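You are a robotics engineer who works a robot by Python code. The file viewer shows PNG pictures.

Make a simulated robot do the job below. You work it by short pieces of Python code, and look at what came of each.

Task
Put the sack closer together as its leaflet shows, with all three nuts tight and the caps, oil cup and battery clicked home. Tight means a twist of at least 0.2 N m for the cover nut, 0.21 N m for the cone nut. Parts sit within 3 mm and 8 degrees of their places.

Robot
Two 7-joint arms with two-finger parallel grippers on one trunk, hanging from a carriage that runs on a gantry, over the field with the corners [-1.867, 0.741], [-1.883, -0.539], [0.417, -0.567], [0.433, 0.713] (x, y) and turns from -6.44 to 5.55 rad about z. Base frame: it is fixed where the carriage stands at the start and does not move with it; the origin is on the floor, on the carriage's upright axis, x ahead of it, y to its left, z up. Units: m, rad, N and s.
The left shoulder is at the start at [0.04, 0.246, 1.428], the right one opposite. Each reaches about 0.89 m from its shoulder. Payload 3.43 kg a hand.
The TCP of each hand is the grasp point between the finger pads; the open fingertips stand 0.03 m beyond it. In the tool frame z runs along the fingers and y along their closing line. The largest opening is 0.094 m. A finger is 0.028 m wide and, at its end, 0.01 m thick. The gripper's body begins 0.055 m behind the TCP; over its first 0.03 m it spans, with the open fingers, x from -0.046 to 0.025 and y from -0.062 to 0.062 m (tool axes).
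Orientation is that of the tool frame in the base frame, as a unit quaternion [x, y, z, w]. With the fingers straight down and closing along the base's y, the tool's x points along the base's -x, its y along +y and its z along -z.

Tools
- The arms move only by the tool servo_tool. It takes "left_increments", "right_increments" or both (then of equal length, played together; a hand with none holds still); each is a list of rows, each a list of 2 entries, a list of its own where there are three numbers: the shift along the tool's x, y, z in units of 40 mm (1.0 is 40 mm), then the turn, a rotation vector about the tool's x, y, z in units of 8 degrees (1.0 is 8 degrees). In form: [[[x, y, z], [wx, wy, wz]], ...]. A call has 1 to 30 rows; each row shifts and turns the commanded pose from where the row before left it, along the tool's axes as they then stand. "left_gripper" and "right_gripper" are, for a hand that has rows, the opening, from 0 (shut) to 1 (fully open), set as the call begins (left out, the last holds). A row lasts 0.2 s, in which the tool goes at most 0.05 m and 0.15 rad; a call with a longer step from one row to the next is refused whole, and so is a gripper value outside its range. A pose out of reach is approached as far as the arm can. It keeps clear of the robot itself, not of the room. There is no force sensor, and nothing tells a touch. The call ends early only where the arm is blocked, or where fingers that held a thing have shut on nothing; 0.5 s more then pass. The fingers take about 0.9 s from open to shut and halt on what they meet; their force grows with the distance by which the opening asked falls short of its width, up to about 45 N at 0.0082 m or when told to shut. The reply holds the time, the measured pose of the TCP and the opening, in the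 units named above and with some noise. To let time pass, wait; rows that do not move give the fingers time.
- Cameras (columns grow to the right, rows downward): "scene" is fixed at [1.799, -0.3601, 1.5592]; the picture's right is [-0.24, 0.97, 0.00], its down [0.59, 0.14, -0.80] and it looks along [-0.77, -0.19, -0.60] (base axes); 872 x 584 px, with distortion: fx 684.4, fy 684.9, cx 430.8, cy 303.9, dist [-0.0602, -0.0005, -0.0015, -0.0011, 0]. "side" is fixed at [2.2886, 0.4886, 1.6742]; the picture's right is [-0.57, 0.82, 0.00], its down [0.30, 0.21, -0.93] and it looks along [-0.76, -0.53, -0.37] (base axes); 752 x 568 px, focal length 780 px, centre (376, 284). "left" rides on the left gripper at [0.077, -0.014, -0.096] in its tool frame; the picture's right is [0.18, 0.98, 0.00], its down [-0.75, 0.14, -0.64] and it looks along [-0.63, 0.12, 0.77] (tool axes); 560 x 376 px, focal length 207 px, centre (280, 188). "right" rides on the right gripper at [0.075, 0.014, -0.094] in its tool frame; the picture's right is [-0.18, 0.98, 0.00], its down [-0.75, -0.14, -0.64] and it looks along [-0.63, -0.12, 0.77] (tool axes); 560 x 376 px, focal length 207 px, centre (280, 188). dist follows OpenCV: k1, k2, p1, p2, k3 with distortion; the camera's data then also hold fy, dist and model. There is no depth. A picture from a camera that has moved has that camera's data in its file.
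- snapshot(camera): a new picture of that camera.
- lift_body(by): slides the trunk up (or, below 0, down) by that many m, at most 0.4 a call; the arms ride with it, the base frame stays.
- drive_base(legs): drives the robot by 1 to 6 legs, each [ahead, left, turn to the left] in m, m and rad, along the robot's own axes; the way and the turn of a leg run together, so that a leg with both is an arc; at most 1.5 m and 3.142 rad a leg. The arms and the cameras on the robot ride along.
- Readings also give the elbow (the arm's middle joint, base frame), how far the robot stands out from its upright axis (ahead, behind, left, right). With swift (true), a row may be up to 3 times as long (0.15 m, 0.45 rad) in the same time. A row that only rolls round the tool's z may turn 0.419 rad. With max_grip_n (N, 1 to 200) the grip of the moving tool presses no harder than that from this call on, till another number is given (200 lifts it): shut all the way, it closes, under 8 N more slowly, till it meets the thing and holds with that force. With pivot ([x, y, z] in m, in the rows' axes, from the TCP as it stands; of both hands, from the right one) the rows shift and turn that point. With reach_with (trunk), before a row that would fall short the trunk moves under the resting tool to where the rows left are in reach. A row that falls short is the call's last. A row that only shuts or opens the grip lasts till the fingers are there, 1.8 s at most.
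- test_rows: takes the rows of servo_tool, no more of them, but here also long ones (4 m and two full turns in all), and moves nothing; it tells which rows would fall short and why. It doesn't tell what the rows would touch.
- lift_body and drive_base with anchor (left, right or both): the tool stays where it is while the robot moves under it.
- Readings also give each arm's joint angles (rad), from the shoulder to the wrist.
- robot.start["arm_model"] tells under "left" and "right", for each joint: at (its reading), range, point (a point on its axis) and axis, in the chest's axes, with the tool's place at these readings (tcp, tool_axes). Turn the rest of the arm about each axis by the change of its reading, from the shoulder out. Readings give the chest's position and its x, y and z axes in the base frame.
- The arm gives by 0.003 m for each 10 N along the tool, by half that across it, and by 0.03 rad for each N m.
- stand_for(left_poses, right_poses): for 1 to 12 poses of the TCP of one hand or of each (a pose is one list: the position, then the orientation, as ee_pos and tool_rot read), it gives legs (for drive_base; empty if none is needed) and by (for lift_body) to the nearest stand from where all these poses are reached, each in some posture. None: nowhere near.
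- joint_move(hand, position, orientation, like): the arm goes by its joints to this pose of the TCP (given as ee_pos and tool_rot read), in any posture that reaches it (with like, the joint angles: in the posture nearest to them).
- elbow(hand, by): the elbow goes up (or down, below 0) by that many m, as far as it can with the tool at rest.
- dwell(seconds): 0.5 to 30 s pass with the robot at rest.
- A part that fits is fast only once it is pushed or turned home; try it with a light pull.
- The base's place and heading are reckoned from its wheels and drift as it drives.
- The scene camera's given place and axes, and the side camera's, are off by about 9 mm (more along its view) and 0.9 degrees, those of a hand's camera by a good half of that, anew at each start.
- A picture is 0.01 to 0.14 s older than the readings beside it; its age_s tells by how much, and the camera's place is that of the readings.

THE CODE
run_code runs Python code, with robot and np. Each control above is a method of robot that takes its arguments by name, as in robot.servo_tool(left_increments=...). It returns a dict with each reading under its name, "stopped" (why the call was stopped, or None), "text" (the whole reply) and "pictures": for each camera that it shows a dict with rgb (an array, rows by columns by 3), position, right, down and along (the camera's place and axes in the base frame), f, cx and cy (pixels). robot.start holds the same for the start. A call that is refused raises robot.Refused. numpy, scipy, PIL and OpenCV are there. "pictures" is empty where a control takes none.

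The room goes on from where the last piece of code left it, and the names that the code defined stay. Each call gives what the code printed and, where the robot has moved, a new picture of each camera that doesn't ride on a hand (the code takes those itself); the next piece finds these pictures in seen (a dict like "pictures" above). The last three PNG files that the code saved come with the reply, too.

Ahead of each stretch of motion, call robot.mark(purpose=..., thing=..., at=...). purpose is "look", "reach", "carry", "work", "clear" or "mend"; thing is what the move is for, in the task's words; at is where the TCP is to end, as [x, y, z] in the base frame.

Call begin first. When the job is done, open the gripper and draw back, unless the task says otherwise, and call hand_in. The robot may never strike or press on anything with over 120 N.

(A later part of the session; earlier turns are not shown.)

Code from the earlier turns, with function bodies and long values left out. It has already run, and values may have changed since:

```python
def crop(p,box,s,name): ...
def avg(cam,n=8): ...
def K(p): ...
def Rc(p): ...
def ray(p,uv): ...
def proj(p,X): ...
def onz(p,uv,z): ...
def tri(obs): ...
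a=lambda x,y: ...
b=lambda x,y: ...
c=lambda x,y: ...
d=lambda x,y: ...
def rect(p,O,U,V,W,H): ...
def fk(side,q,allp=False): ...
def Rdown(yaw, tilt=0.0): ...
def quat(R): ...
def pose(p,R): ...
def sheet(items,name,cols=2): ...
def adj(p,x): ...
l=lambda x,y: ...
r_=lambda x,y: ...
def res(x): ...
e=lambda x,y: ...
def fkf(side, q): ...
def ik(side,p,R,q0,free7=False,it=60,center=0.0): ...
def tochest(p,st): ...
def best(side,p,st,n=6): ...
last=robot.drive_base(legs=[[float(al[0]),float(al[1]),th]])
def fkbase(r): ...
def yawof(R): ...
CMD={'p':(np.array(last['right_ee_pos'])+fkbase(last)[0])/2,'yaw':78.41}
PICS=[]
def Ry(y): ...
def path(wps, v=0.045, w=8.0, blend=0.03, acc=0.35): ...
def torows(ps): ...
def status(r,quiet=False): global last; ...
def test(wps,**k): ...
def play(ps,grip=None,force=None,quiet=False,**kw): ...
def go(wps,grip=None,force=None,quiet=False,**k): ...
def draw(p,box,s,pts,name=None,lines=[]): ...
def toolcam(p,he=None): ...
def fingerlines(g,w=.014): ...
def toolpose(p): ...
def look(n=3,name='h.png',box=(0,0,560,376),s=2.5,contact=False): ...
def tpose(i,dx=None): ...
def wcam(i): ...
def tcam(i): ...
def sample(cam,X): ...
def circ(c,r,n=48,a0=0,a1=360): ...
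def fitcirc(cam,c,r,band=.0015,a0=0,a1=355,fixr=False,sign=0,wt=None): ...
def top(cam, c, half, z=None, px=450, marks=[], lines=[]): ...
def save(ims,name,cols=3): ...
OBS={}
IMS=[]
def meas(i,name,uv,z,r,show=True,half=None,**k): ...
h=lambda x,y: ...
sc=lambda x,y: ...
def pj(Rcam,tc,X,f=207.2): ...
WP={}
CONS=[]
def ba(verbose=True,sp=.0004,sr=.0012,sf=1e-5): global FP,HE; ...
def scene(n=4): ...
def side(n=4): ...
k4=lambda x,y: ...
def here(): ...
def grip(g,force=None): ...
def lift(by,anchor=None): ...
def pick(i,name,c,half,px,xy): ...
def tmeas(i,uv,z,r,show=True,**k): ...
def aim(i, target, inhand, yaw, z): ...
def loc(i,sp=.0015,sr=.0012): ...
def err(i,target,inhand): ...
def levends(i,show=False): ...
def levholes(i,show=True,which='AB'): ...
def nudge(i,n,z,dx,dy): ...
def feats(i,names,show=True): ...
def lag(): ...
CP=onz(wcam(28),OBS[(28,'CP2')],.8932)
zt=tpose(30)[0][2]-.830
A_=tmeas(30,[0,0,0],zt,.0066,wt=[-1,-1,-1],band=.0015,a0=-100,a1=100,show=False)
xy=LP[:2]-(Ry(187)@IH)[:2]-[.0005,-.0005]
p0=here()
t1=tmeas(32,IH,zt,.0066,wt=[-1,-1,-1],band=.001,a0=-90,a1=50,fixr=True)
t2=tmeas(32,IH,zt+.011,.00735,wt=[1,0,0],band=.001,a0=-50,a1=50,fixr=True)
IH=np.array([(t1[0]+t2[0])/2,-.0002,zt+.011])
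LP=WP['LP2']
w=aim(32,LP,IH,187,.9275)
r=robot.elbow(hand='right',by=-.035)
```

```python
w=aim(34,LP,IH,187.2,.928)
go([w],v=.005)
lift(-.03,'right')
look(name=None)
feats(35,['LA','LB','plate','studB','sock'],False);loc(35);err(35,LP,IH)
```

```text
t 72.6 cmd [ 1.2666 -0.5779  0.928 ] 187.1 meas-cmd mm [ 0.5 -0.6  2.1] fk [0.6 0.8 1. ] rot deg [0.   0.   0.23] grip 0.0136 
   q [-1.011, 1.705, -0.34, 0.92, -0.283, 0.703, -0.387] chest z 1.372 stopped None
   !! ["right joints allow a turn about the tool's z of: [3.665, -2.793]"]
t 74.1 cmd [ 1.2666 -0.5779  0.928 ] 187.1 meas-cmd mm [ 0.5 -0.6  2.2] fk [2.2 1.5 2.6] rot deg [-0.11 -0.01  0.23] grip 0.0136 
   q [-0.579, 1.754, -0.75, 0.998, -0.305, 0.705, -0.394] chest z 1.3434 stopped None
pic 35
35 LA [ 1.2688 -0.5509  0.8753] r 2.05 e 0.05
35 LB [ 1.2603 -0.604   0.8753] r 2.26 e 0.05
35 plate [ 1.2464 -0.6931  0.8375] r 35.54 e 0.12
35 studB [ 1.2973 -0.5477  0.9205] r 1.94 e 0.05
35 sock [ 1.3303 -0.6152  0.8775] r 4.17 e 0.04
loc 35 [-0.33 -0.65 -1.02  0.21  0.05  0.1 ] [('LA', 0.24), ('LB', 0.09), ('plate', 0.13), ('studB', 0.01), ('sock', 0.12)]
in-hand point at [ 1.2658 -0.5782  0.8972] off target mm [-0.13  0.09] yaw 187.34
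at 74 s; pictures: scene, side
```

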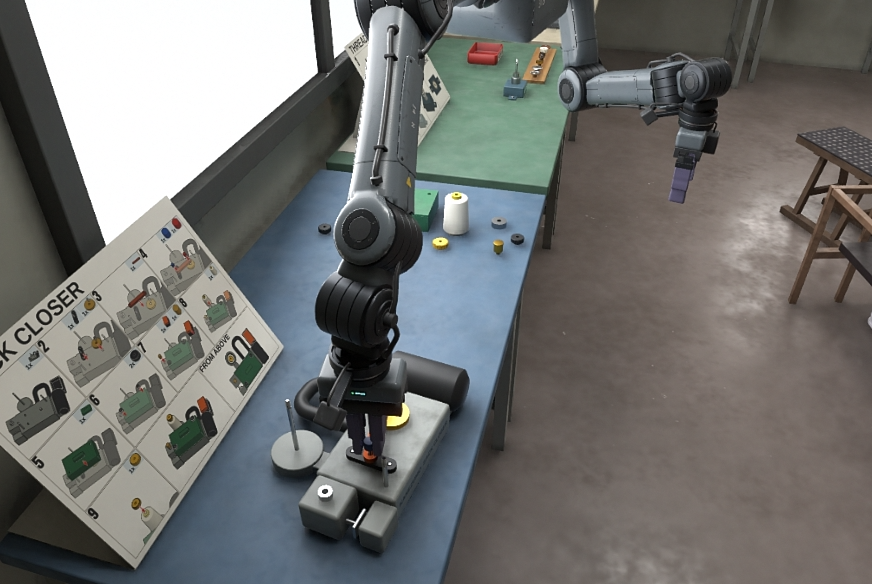

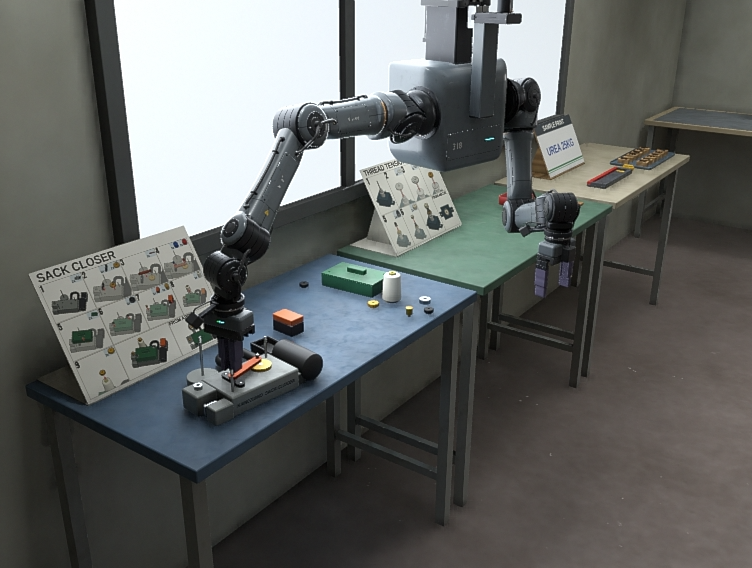

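```python
robot.mark(purpose='work',thing='blue cap',at=[1.2666,-.5779,.915])
def down(z,v=.004,**k): return go([[*CMD['p'][:2],z,CMD['yaw']]],v=v,**k)
def check(names,target,name=None,box=(200,90,380,230),s=5):
    p=look(name=name,box=box,s=s,contact=True); i=p['id']
    import io,contextlib
    with contextlib.redirect_stdout(io.StringIO()): feats(i,names,False); loc(i); feats(i,names,False)
    loc(i); return err(i,target,IH)
F5=['LA','plate','studB','sock']
down(.9195)
e_=check(F5,LP)
if e_[2]<.8915:
    down(.910)
    e_=check(F5,LP,'a.png'); tmeas(len(PICS)-1,IH,zt,.0066,wt=[-1,-1,-1],band=.001,a0=-90,a1=50,fixr=True,show=False)
```

```text
t 75.4 cmd [ 1.2666 -0.5779  0.9195] 187.1 meas-cmd mm [1.2 0.8 1.5] fk [1.1 1.4 1.8] rot deg [ 0.    0.   -0.11] grip 0.0136 
   q [-0.639, 1.728, -0.668, 0.976, -0.335, 0.696, -0.414] chest z 1.3436 stopped None
   !! ["right joints allow a turn about the tool's z of: [3.84, -3.142]"]
pic 36
loc 36 [-0.49 -1.09 -0.57  0.11 -0.16  0.48] [('LA', 0.17), ('plate', 0.11), ('studB', 0.06), ('sock', 0.11)]
in-hand point at [ 1.2654 -0.5779  0.8884] off target mm [-0.52  0.33] yaw 186.87
t 76.6 cmd [ 1.2666 -0.5779  0.91  ] 187.1 meas-cmd mm [0.5 1.4 7. ] fk [2.  1.6 8.5] rot deg [-0.04  0.69 -0.34] grip 0.0136 
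   q [-0.724, 1.712, -0.565, 0.946, -0.368, 0.71, -0.442] chest z 1.3439 stopped None
   !! ["right joints allow a turn about the tool's z of: [4.712, -2.967]"]
pic 37
loc 37 [ 0.21 -1.57 -0.3   0.23 -0.52  0.27] [('LA', 0.37), ('plate', 0.13), ('studB', 0.25), ('sock', 0.02)]
in-hand point at [ 1.2659 -0.578   0.8853] off target mm [-0.03  0.23] yaw 186.87
37 in hand [-2.03 -0.21 21.17] r 6.60 e 0.09
at 77 s; pictures: scene, side, a.png
```

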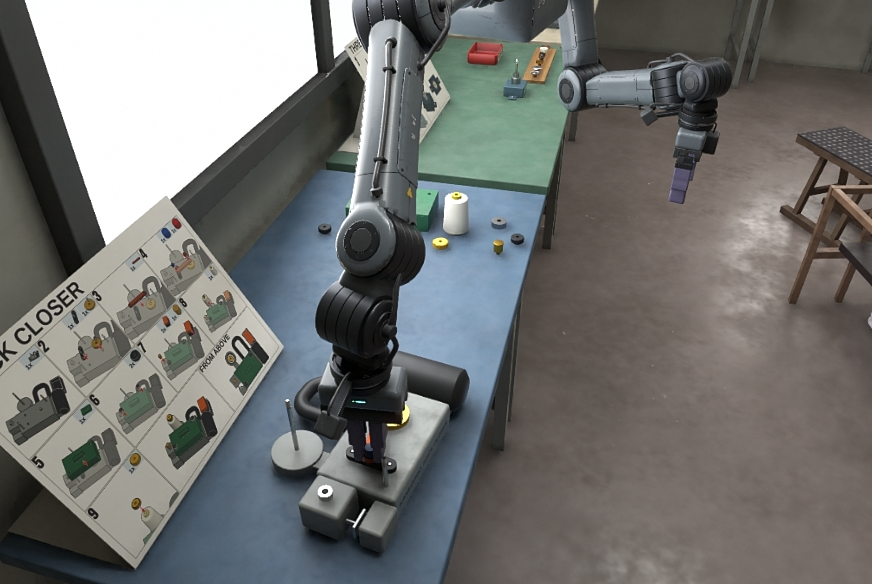

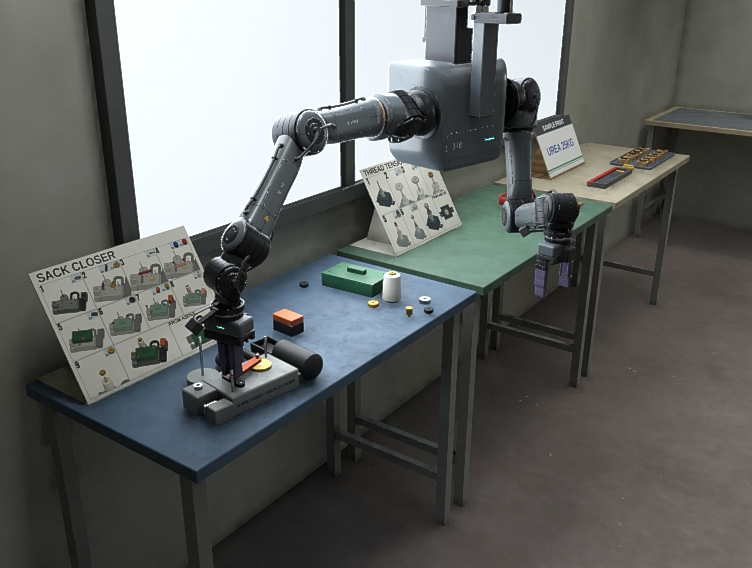

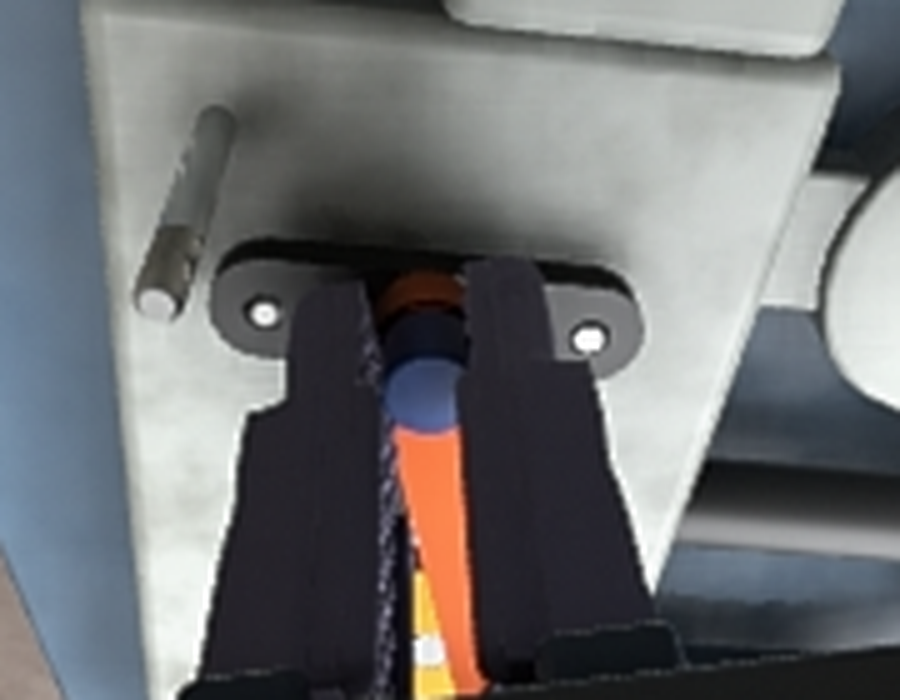

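```python
down(.9055,v=.003)
e_=check(F5,LP,'a.png'); tmeas(len(PICS)-1,IH,zt,.0066,wt=[-1,-1,-1],band=.001,a0=-90,a1=50,fixr=True,show=False)
crop(scene(),(345,430,400,475),14,'b.png')
```

```text
t 77.5 cmd [ 1.2666 -0.5779  0.9055] 187.1 meas-cmd mm [ 1.9  0.2 10.4] fk [ 2.6  1.2 10.7] rot deg [-0.28  0.79 -0.34] grip 0.0139 
   q [-0.803, 1.705, -0.48, 0.923, -0.387, 0.723, -0.456] chest z 1.3428 stopped None
   !! ["right joints allow a turn about the tool's z of: [3.665, -2.967]"]
pic 38
loc 38 [ 0.14 -0.57  0.45  0.17 -0.5   0.42] [('LA', 0.26), ('plate', 0.1), ('studB', 0.49), ('sock', 0.15)]
in-hand point at [ 1.2666 -0.578   0.8844] off target mm [0.71 0.31] yaw 186.81
38 in hand [-2.87 -0.18 21.17] r 6.60 e 0.09
at 78 s; pictures: scene, side, a.png, b.png
```

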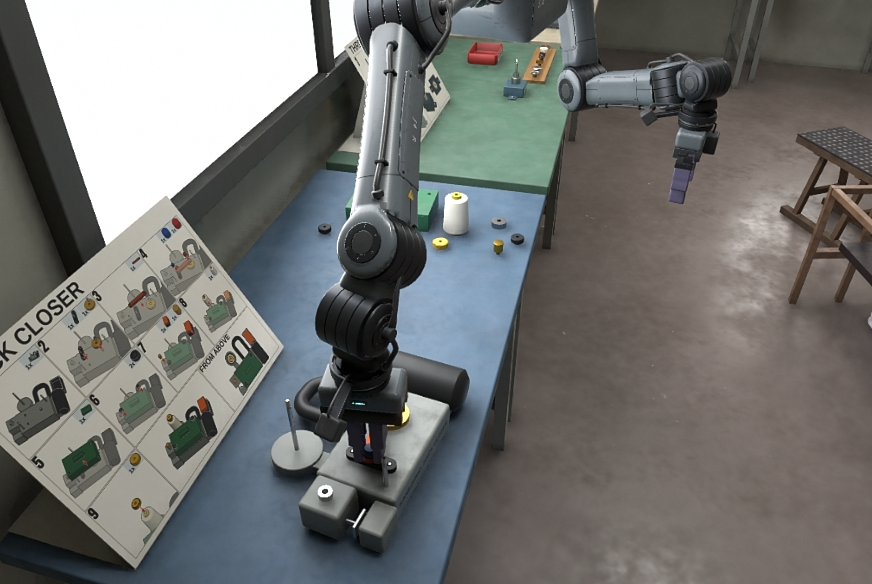

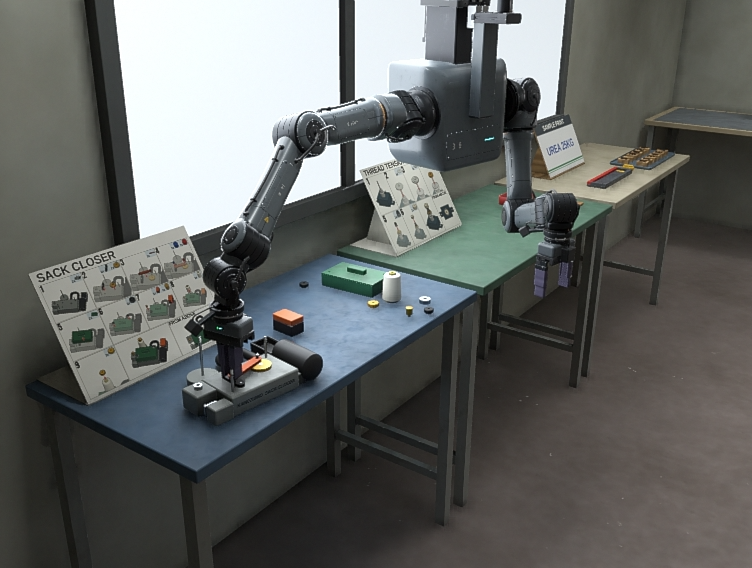

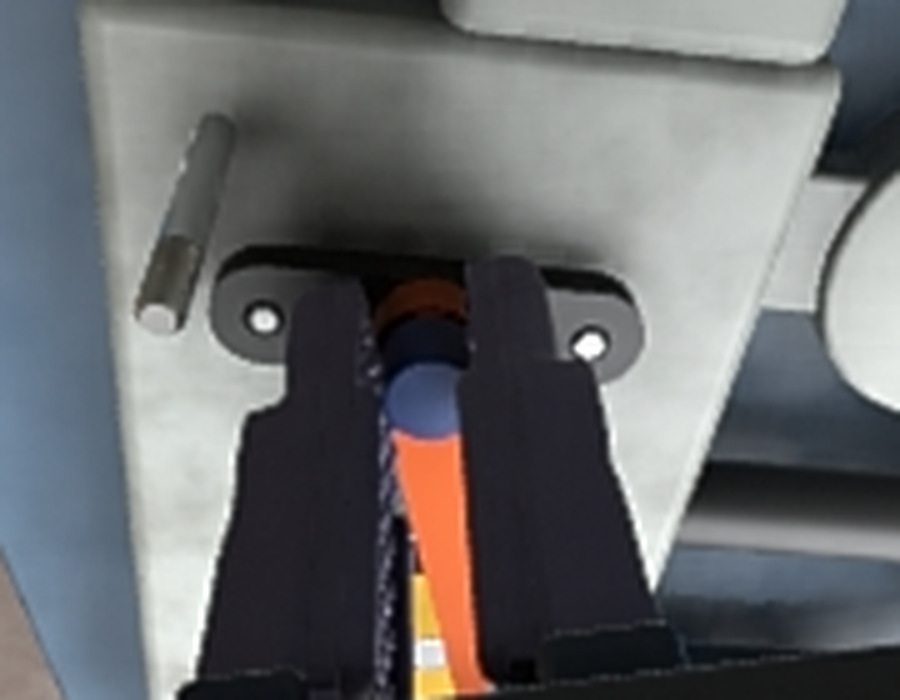

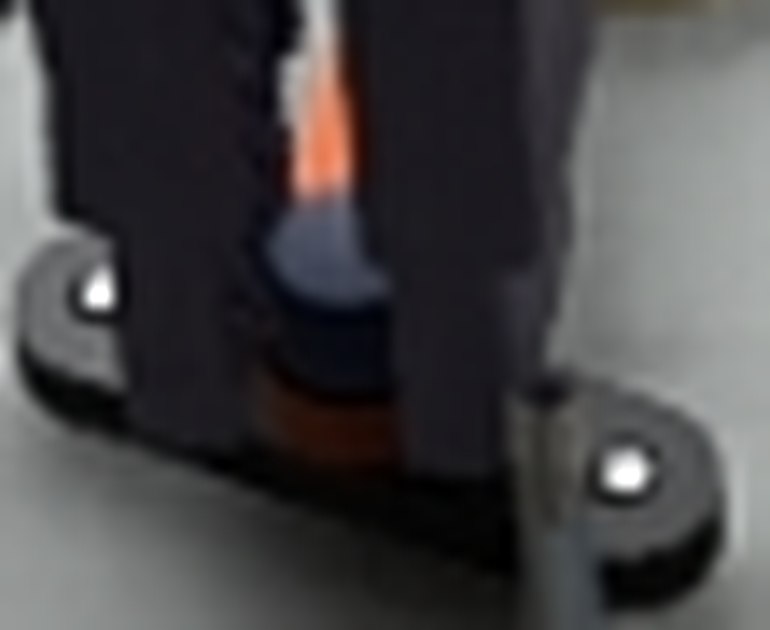

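```python
Sa=scene();Da=side()
down(.9192,v=.006)
e_=check(['plate','studB','sock'],LP,'a.png'); tmeas(len(PICS)-1,IH,zt,.0066,wt=[-1,-1,-1],band=.001,a0=-90,a1=50,fixr=True,show=False)
save([draw(Sa,(345,430,400,475),11,[]),draw(scene(),(345,430,400,475),11,[]),draw(Da,(215,352,270,397),11,[]),draw(side(),(215,352,270,397),11,[])],'b.png',2)
```

```text
t 78.7 cmd [ 1.2666 -0.5779  0.9192] 187.1 meas-cmd mm [1.6 0.7 1.2] fk [1.5 1.  0.8] rot deg [ 0.01 -0.23 -0.22] grip 0.0136 
   q [-0.625, 1.726, -0.677, 0.977, -0.34, 0.689, -0.419] chest z 1.3423 stopped None
   !! ["right joints allow a turn about the tool's z of: [3.84, -3.142]"]
pic 39
loc 39 [-0.66 -0.89 -0.8   0.43  0.06 -0.06] [('plate', 0.11), ('studB', 0.15), ('sock', 0.09)]
in-hand point at [ 1.2657 -0.5779  0.8872] off target mm [-0.15  0.32] yaw 186.87
39 in hand [-3.28 -0.27 21.17] r 6.60 e 0.09
at 79 s; pictures: scene, side, a.png, b.png
```

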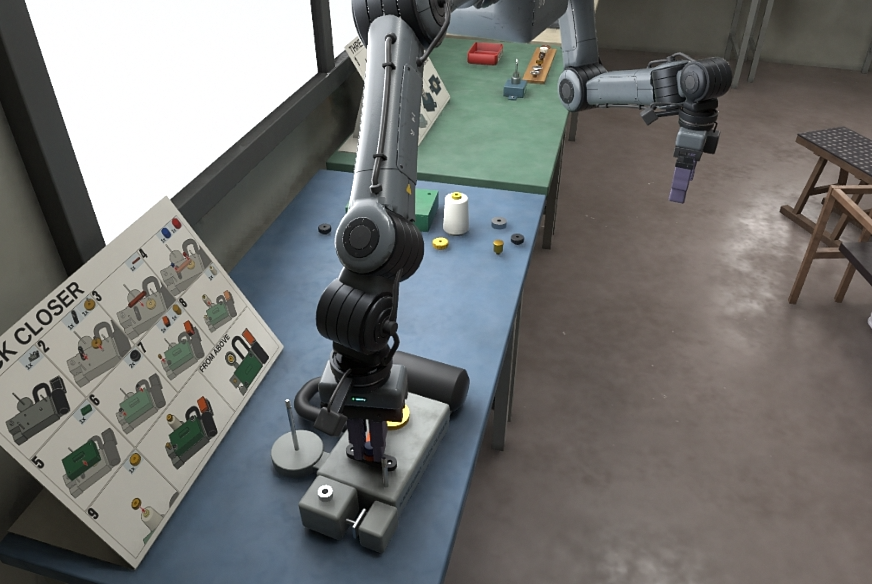

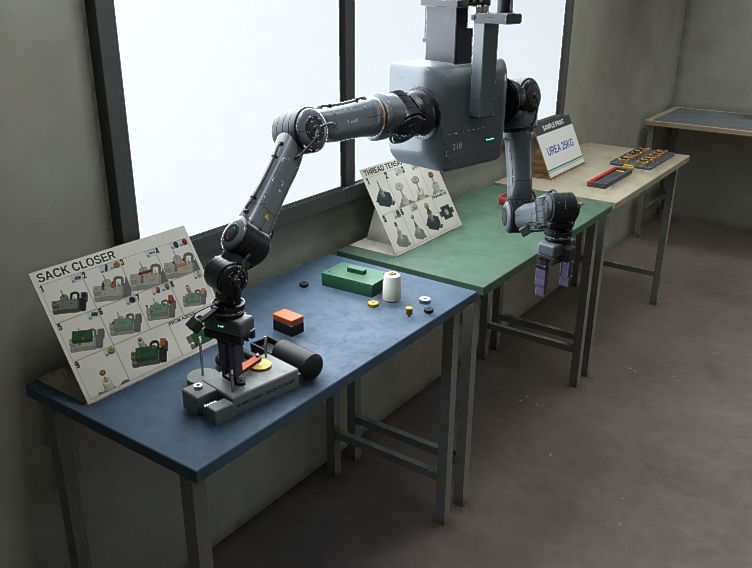

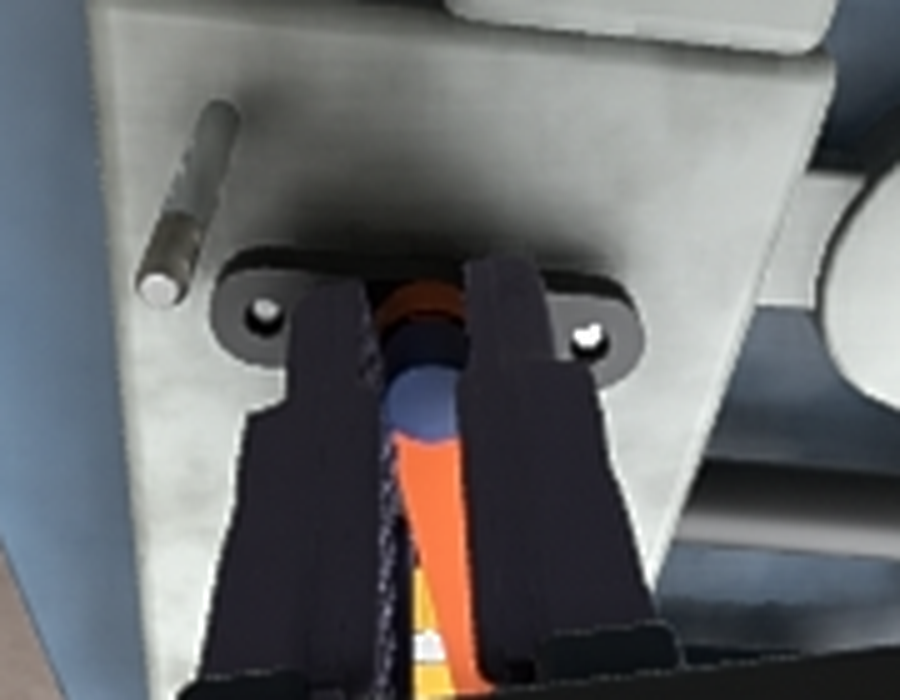

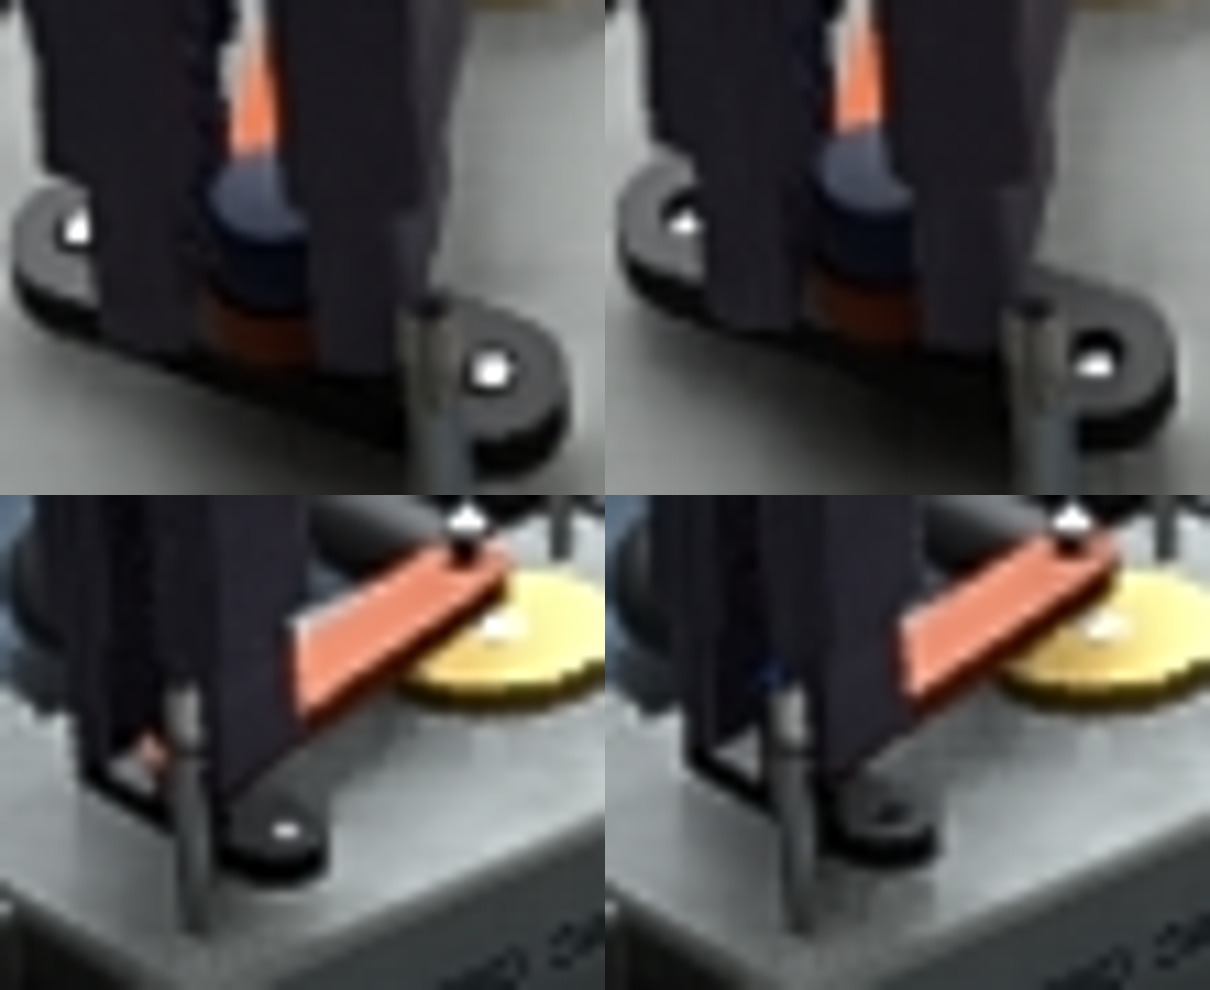

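```python
down(.9128,v=.005)
robot.mark(purpose='clear',thing='blue cap',at=[1.21,-.592,.972])
p0=here()
play(np.array([[p0[0],p0[1],.9138,p0[3]]]*3),grip=.27)
go([[p0[0],p0[1],.968,p0[3]],[1.21,-.592,.972,187]],blend=.02)
look(name='a.png')
robot.mark(purpose='reach',thing='red cap',at=[.995,-.653,.851])
go([[1.06,-.635,.97,187],[.9945,-.6528,.94,187],[.9945,-.6528,.875,187]],grip=.36)
look(name='b.png')
```

```text
t 79.7 cmd [ 1.2666 -0.5779  0.9128] 187.1 meas-cmd mm [1.1 0.5 4.2] fk [1.5 0.8 3.5] rot deg [-0.01  0.11 -0.22] grip 0.0136 
   q [-0.696, 1.71, -0.59, 0.953, -0.368, 0.696, -0.443] chest z 1.3427 stopped None
   !! ["right joints allow a turn about the tool's z of: [4.712, -2.967]"]
t 80.5 cmd [ 1.2666 -0.5779  0.9138] 187.1 meas-cmd mm [0.2 1.4 1. ] fk [0.9 1.8 0.9] rot deg [-0.01  0.23 -0.22] grip 0.0257 
   q [-0.703, 1.707, -0.579, 0.951, -0.37, 0.695, -0.447] chest z 1.3425 stopped None
   !! ["right joints allow a turn about the tool's z of: [4.712, -3.142]"]
t 82.0 cmd [ 1.21  -0.592  0.972] 187.0 meas-cmd mm [ 0.5  0.7 -1.3] fk [ 1.4  0.7 -0.1] rot deg [ 0.    0.   -0.12] grip 0.0257 
   q [-0.204, 1.983, -1.223, 1.403, -0.138, 0.569, -0.258] chest z 1.3426 stopped None
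   !! ["right joints allow a turn about the tool's z of: [3.84, -3.316]"]
pic 40
t 84.2 cmd [ 0.9945 -0.6528  0.875 ] 187.0 meas-cmd mm [-1.2  1.2  0.4] fk [0.8 1.1 0.2] rot deg [-0.01  0.11 -0.12] grip 0.0336 
   q [-0.094, 1.913, -1.567, 1.972, 0.091, -0.059, -0.326] chest z 1.3427 stopped None
   !! ["right joints allow a turn about the tool's z of: [3.491, -2.793]"]
pic 41
at 84 s; pictures: scene, side, a.png, b.png
```

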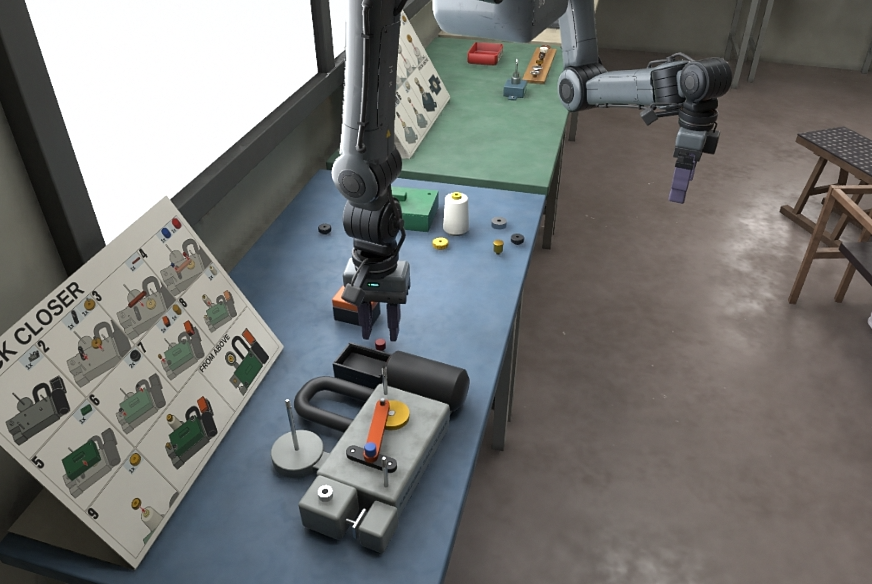

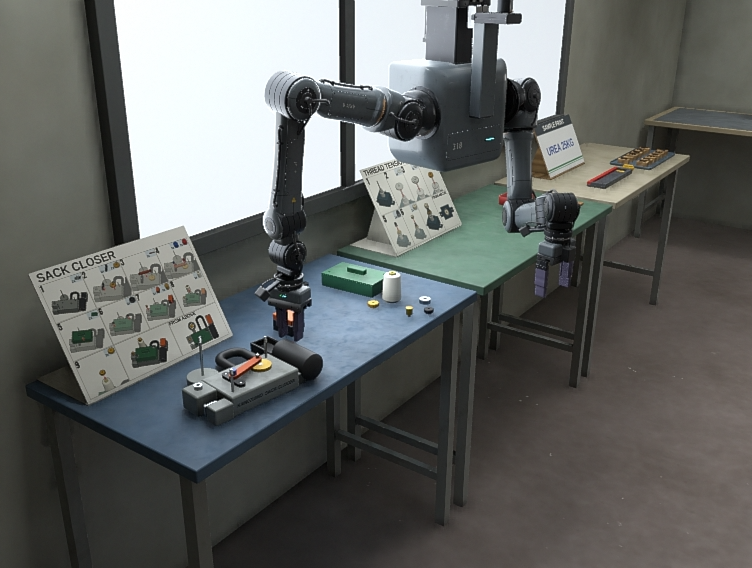

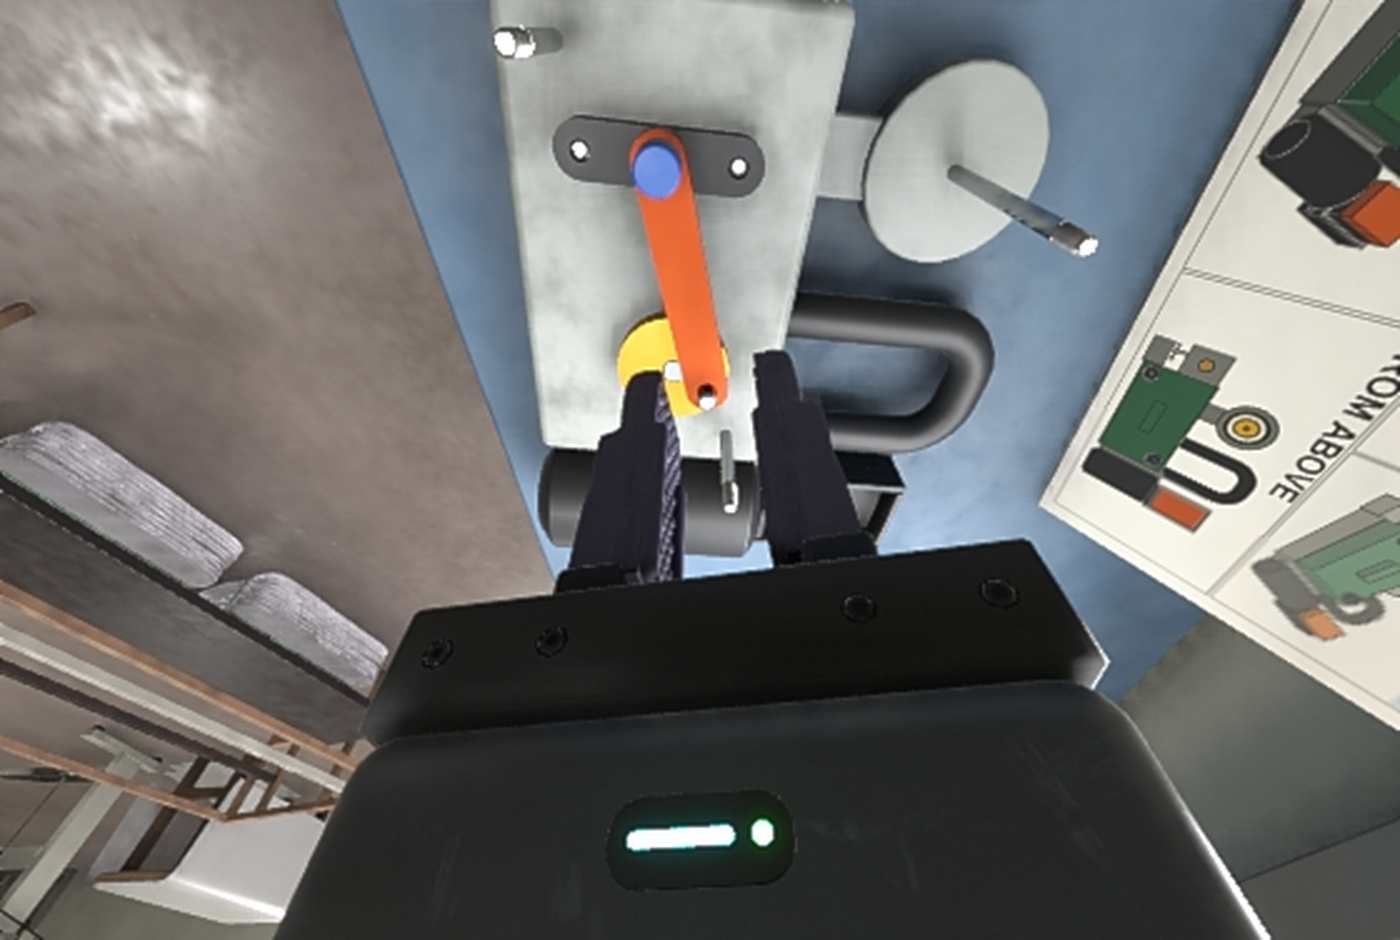

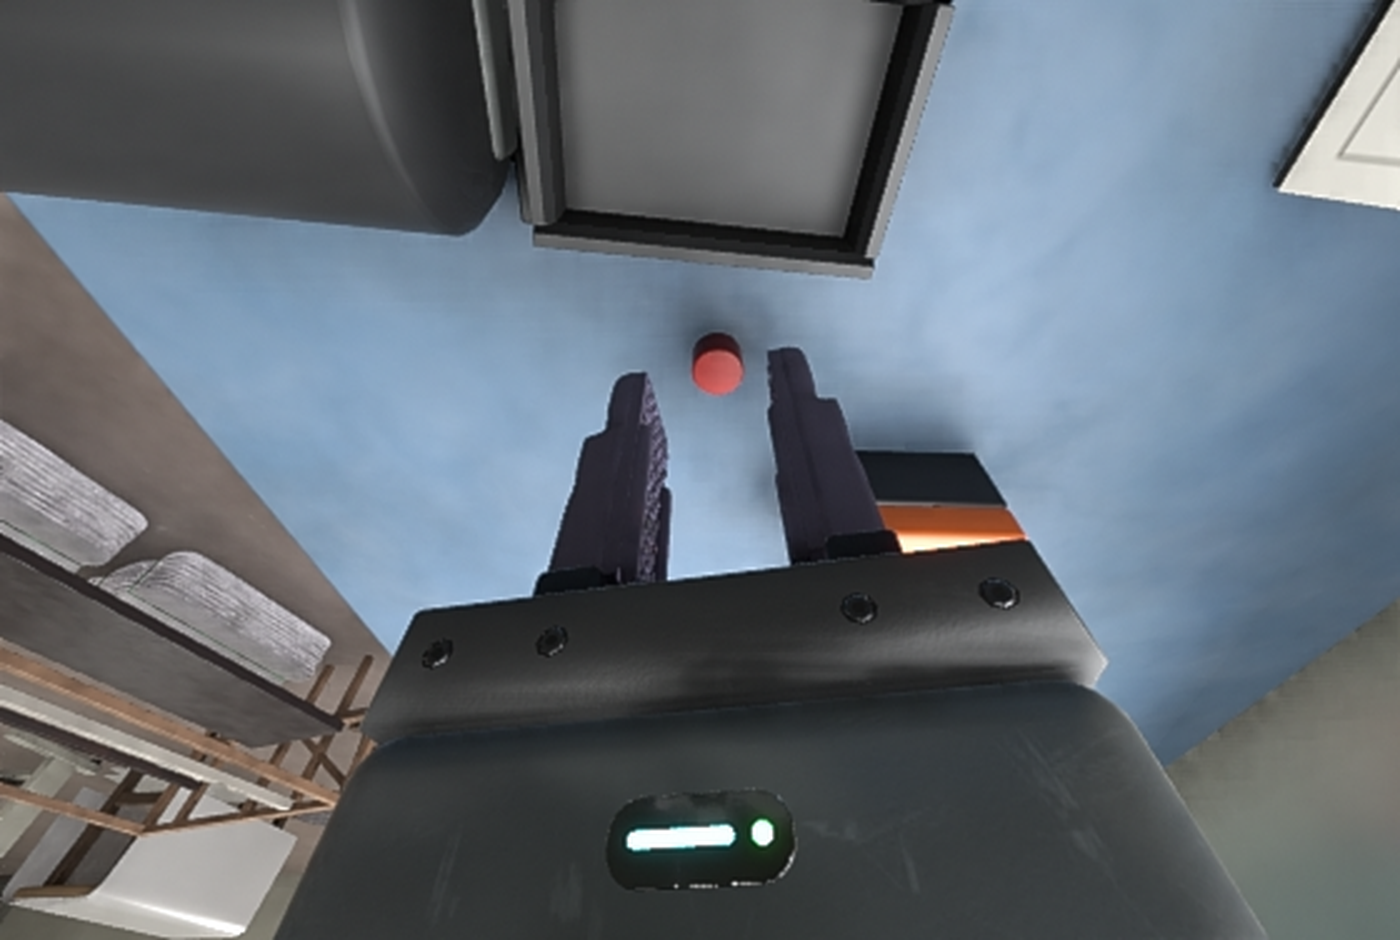

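```python
feats(40,['LA','LB','plate','studB','spin'],False);loc(40);CP=meas(40,'CP3',CP,.8934,.003,sign=-1,band=.001,show=False)
rc=meas(41,'red',h(718,372),.830,.0077,wt=[-1,-1,-1],band=.001,a0=-100,a1=110,show=False);meas(41,None,rc,.819,.0085,a0=-80,a1=95,sign=1,show=False)
go([[rc[0]-.0004,rc[1]-.0006,.8508,187]],v=.02)
look(name=None)
zt=tpose(42)[0][2]-.830
A_=tmeas(42,[0,0,0],zt,.0077,wt=[-1,-1,-1],band=.0015,a0=-100,a1=100,show=False)
assert np.linalg.norm(A_[:2])<.002
grip(0,force=45)
look(name=None)
IH=tmeas(43,[0,0,0],zt,.0077,wt=[-1,-1,-1],band=.0015,a0=-100,a1=60,show=False)
assert .013<last['right_grip_width']<.018
xy=CP[:2]-(Ry(187)@IH)[:2]-[.0007,.0002]
robot.mark(purpose='carry',thing='red cap',at=[float(xy[0]),float(xy[1]),.917])
p0=here()
go([[p0[0],p0[1],.935,187],[1.07,-.625,.972,187],[*xy,.972,187],[*xy,.945,187]],blend=.025)
look(name='a.png')
```

```text
40 LA [ 1.2693 -0.551   0.8753] r 2.25 e 0.09
40 LB [ 1.2608 -0.6038  0.8753] r 2.20 e 0.05
40 plate [ 1.2465 -0.6927  0.8375] r 35.57 e 0.10
40 studB [ 1.2975 -0.5478  0.9205] r 2.21 e 0.05
40 spin [ 1.2464 -0.6929  0.9328] r 2.22 e 0.09
loc 40 [-0.01 -0.6  -0.68  0.    0.05  0.05] [('LA', 0.23), ('LB', 0.06), ('plate', 0.05), ('studB', 0.09), ('spin', 0.08)]
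40 CP3 [ 1.1792 -0.589   0.8934] r 3.06 e 0.09
41 red [ 0.9957 -0.6538  0.83  ] r 7.63 e 0.09
41 None [ 0.9959 -0.6537  0.819 ] r 8.24 e 0.05
t 85.2 cmd [ 0.9953 -0.6544  0.8508] 187.0 meas-cmd mm [ 0.6  0.6 -0.3] fk [1.8 0.8 0. ] rot deg [-0.01  0.11 -0.12] grip 0.0336 
   q [-0.094, 1.84, -1.564, 1.908, 0.087, -0.068, -0.326] chest z 1.3426 stopped None
   !! ["right joints allow a turn about the tool's z of: [3.316, -2.793]"]
pic 42
42 in hand [-0.6  -0.8  20.72] r 7.65 e 0.11
t 86.2 cmd [ 0.9953 -0.6544  0.8508] 187.0 meas-cmd mm [ 0.6  0.5 -0.4] fk [ 0.8  0.9 -0.6] rot deg [-0.01  0.11 -0.12] grip 0.016 
   q [-0.094, 1.838, -1.564, 1.908, 0.087, -0.068, -0.326] chest z 1.3426 stopped None
   !! ["right joints allow a turn about the tool's z of: [3.316, -2.793]"]
pic 43
43 in hand [-0.82 -0.   20.72] r 7.64 e 0.09
t 88.4 cmd [ 1.1794 -0.5891  0.945 ] 187.0 meas-cmd mm [-1.5  0.1  0.6] fk [-0.5  0.9 -0.4] rot deg [-0.01  0.11 -0.12] grip 0.016 
   q [-0.175, 1.965, -1.234, 1.501, -0.155, 0.459, -0.262] chest z 1.3426 stopped None
   !! ["right joints allow a turn about the tool's z of: [3.665, -3.316]"]
pic 44
at 88 s; pictures: scene, side, a.png
```

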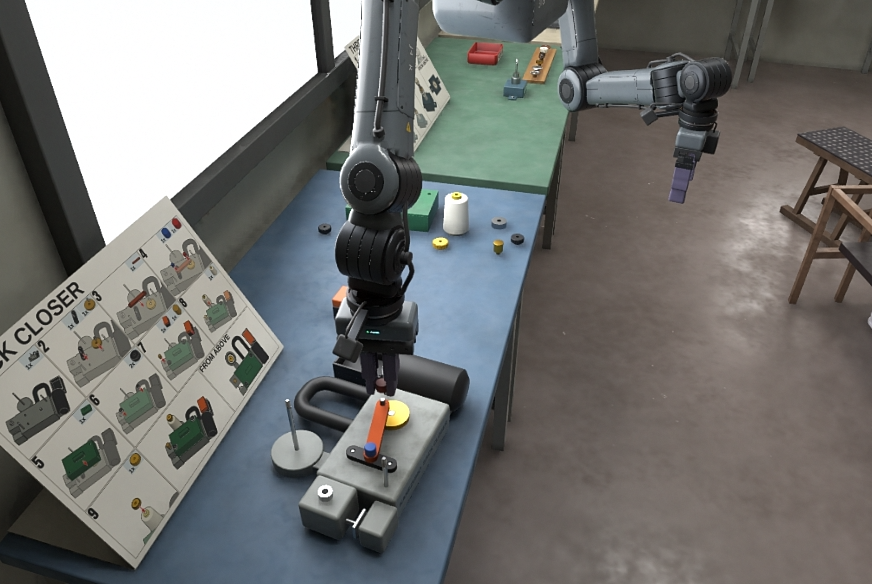

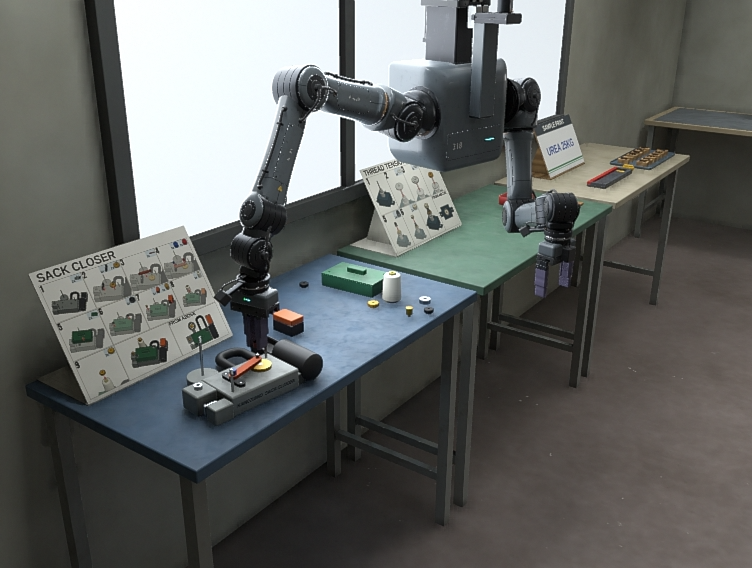

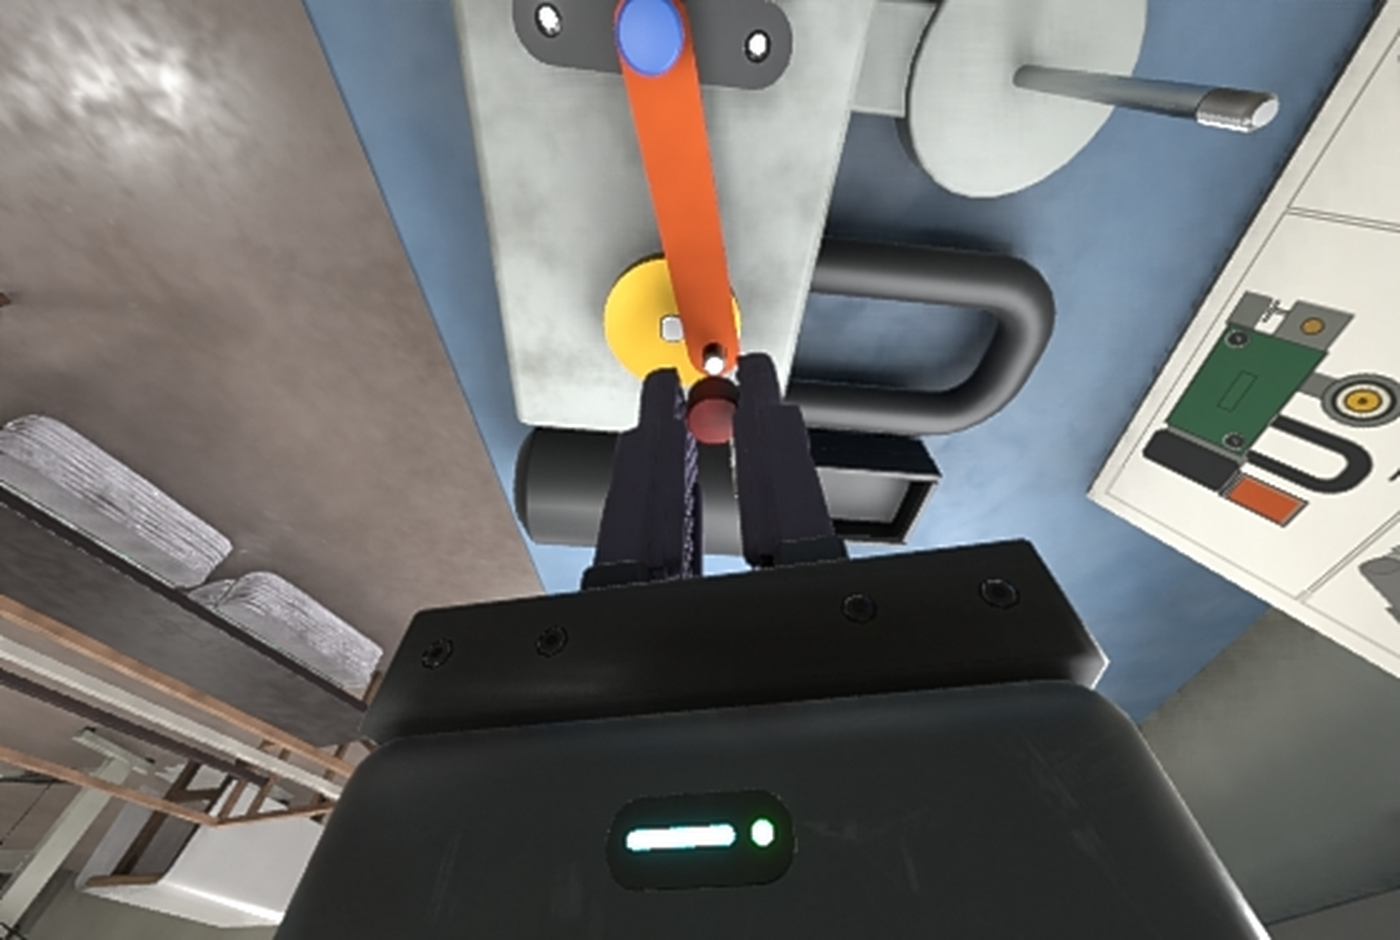

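```python
def feats(i,names,show=True):
    for n in names:
        if n in('LA','LB'): meas(i,n,WP[n],WP[n][2],.0022,sign=-1,band=.0012,show=show)
        if n=='plate': meas(i,n,WP[n],WP[n][2],.0355,band=.002,sign=-1,a0=190,a1=390,show=show)
        if n=='plate-': meas(i,'plate',WP['plate'],WP['plate'][2],.0355,band=.002,sign=-1,a0=150,a1=290,fixr=True,show=show)
        if n in('studA','studB','spin'): meas(i,n,WP[n],WP[n][2],.0022,sign=-1,band=.0012,show=show)
        if n=='sock': meas(i,n,WP[n],WP[n][2],.0042,show=show)
F4=['LA','LB','plate-','spin']
feats(44,F4,False);loc(44);feats(44,F4);loc(44);CP=meas(44,'CP3',CP,.8934,.003,sign=-1,band=.001)
t1=tmeas(44,IH,zt,.00763,wt=[-1,-1,-1],band=.001,a0=-90,a1=50,fixr=True);t2=tmeas(44,IH,zt+.011,.0083,wt=[1,0,0],band=.001,a0=-50,a1=50,fixr=True)
IH=np.array([(t1[0]+t2[0])/2,-.0002,zt+.011]);err(44,CP,IH)
w=aim(44,CP,IH,186.9,.928);go([w],v=.012)
check(F4,CP,'a.png')
save(IMS,'b.png',4);IMS.clear()
```

```text
44 LA [ 1.2697 -0.5523  0.8762] r 2.06 e 0.05
44 LB [ 1.2611 -0.6049  0.8762] r 2.07 e 0.09
44 plate [ 1.2464 -0.6943  0.8375] r 35.50 e 0.10
44 spin [ 1.2464 -0.6944  0.9328] r 2.07 e 0.05
loc 44 [-0.04  0.34 -1.03  0.59  0.46  1.07] [('LA', 0.11), ('LB', 0.14), ('plate', 0.39), ('spin', 0.09)]
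44 LA [ 1.2696 -0.552   0.8762] r 2.05 e 0.05
44 LB [ 1.2611 -0.6044  0.8762] r 2.06 e 0.09
44 plate [ 1.2467 -0.6931  0.8375] r 35.50 e 0.10
44 spin [ 1.2466 -0.6929  0.9328] r 2.05 e 0.05
loc 44 [-0.02  0.36 -0.97  0.52  0.9   0.78] [('LA', 0.1), ('LB', 0.1), ('plate', 0.22), ('spin', 0.14)]
44 CP3 [ 1.1791 -0.589   0.8934] r 3.08 e 0.10
44 in hand [-0.93 -0.08 20.72] r 7.63 e 0.13
44 in hand [-0.61  0.03 31.72] r 8.30 e 0.09
in-hand point at [ 1.1779 -0.5884  0.9124] off target mm [-1.23  0.66] yaw 186.89
t 89.5 cmd [ 1.1806 -0.5897  0.928 ] 187.0 meas-cmd mm [ 0.1  1.6 -0.7] fk [ 1.3  1.  -0.3] rot deg [-0.01  0.11 -0.25] grip 0.016 
   q [-0.187, 1.916, -1.216, 1.459, -0.164, 0.45, -0.274] chest z 1.3426 stopped None
   !! ["right joints allow a turn about the tool's z of: [3.665, -3.316]"]
pic 45
loc 45 [ 0.21 -1.11  0.37  0.39  1.04  0.73] [('LA', 0.08), ('LB', 0.21), ('plate', 0.36), ('spin', 0.19)]
in-hand point at [ 1.1807 -0.5894  0.8962] off target mm [ 1.54 -0.42] yaw 186.87
at 90 s; pictures: scene, side, a.png, b.png
```

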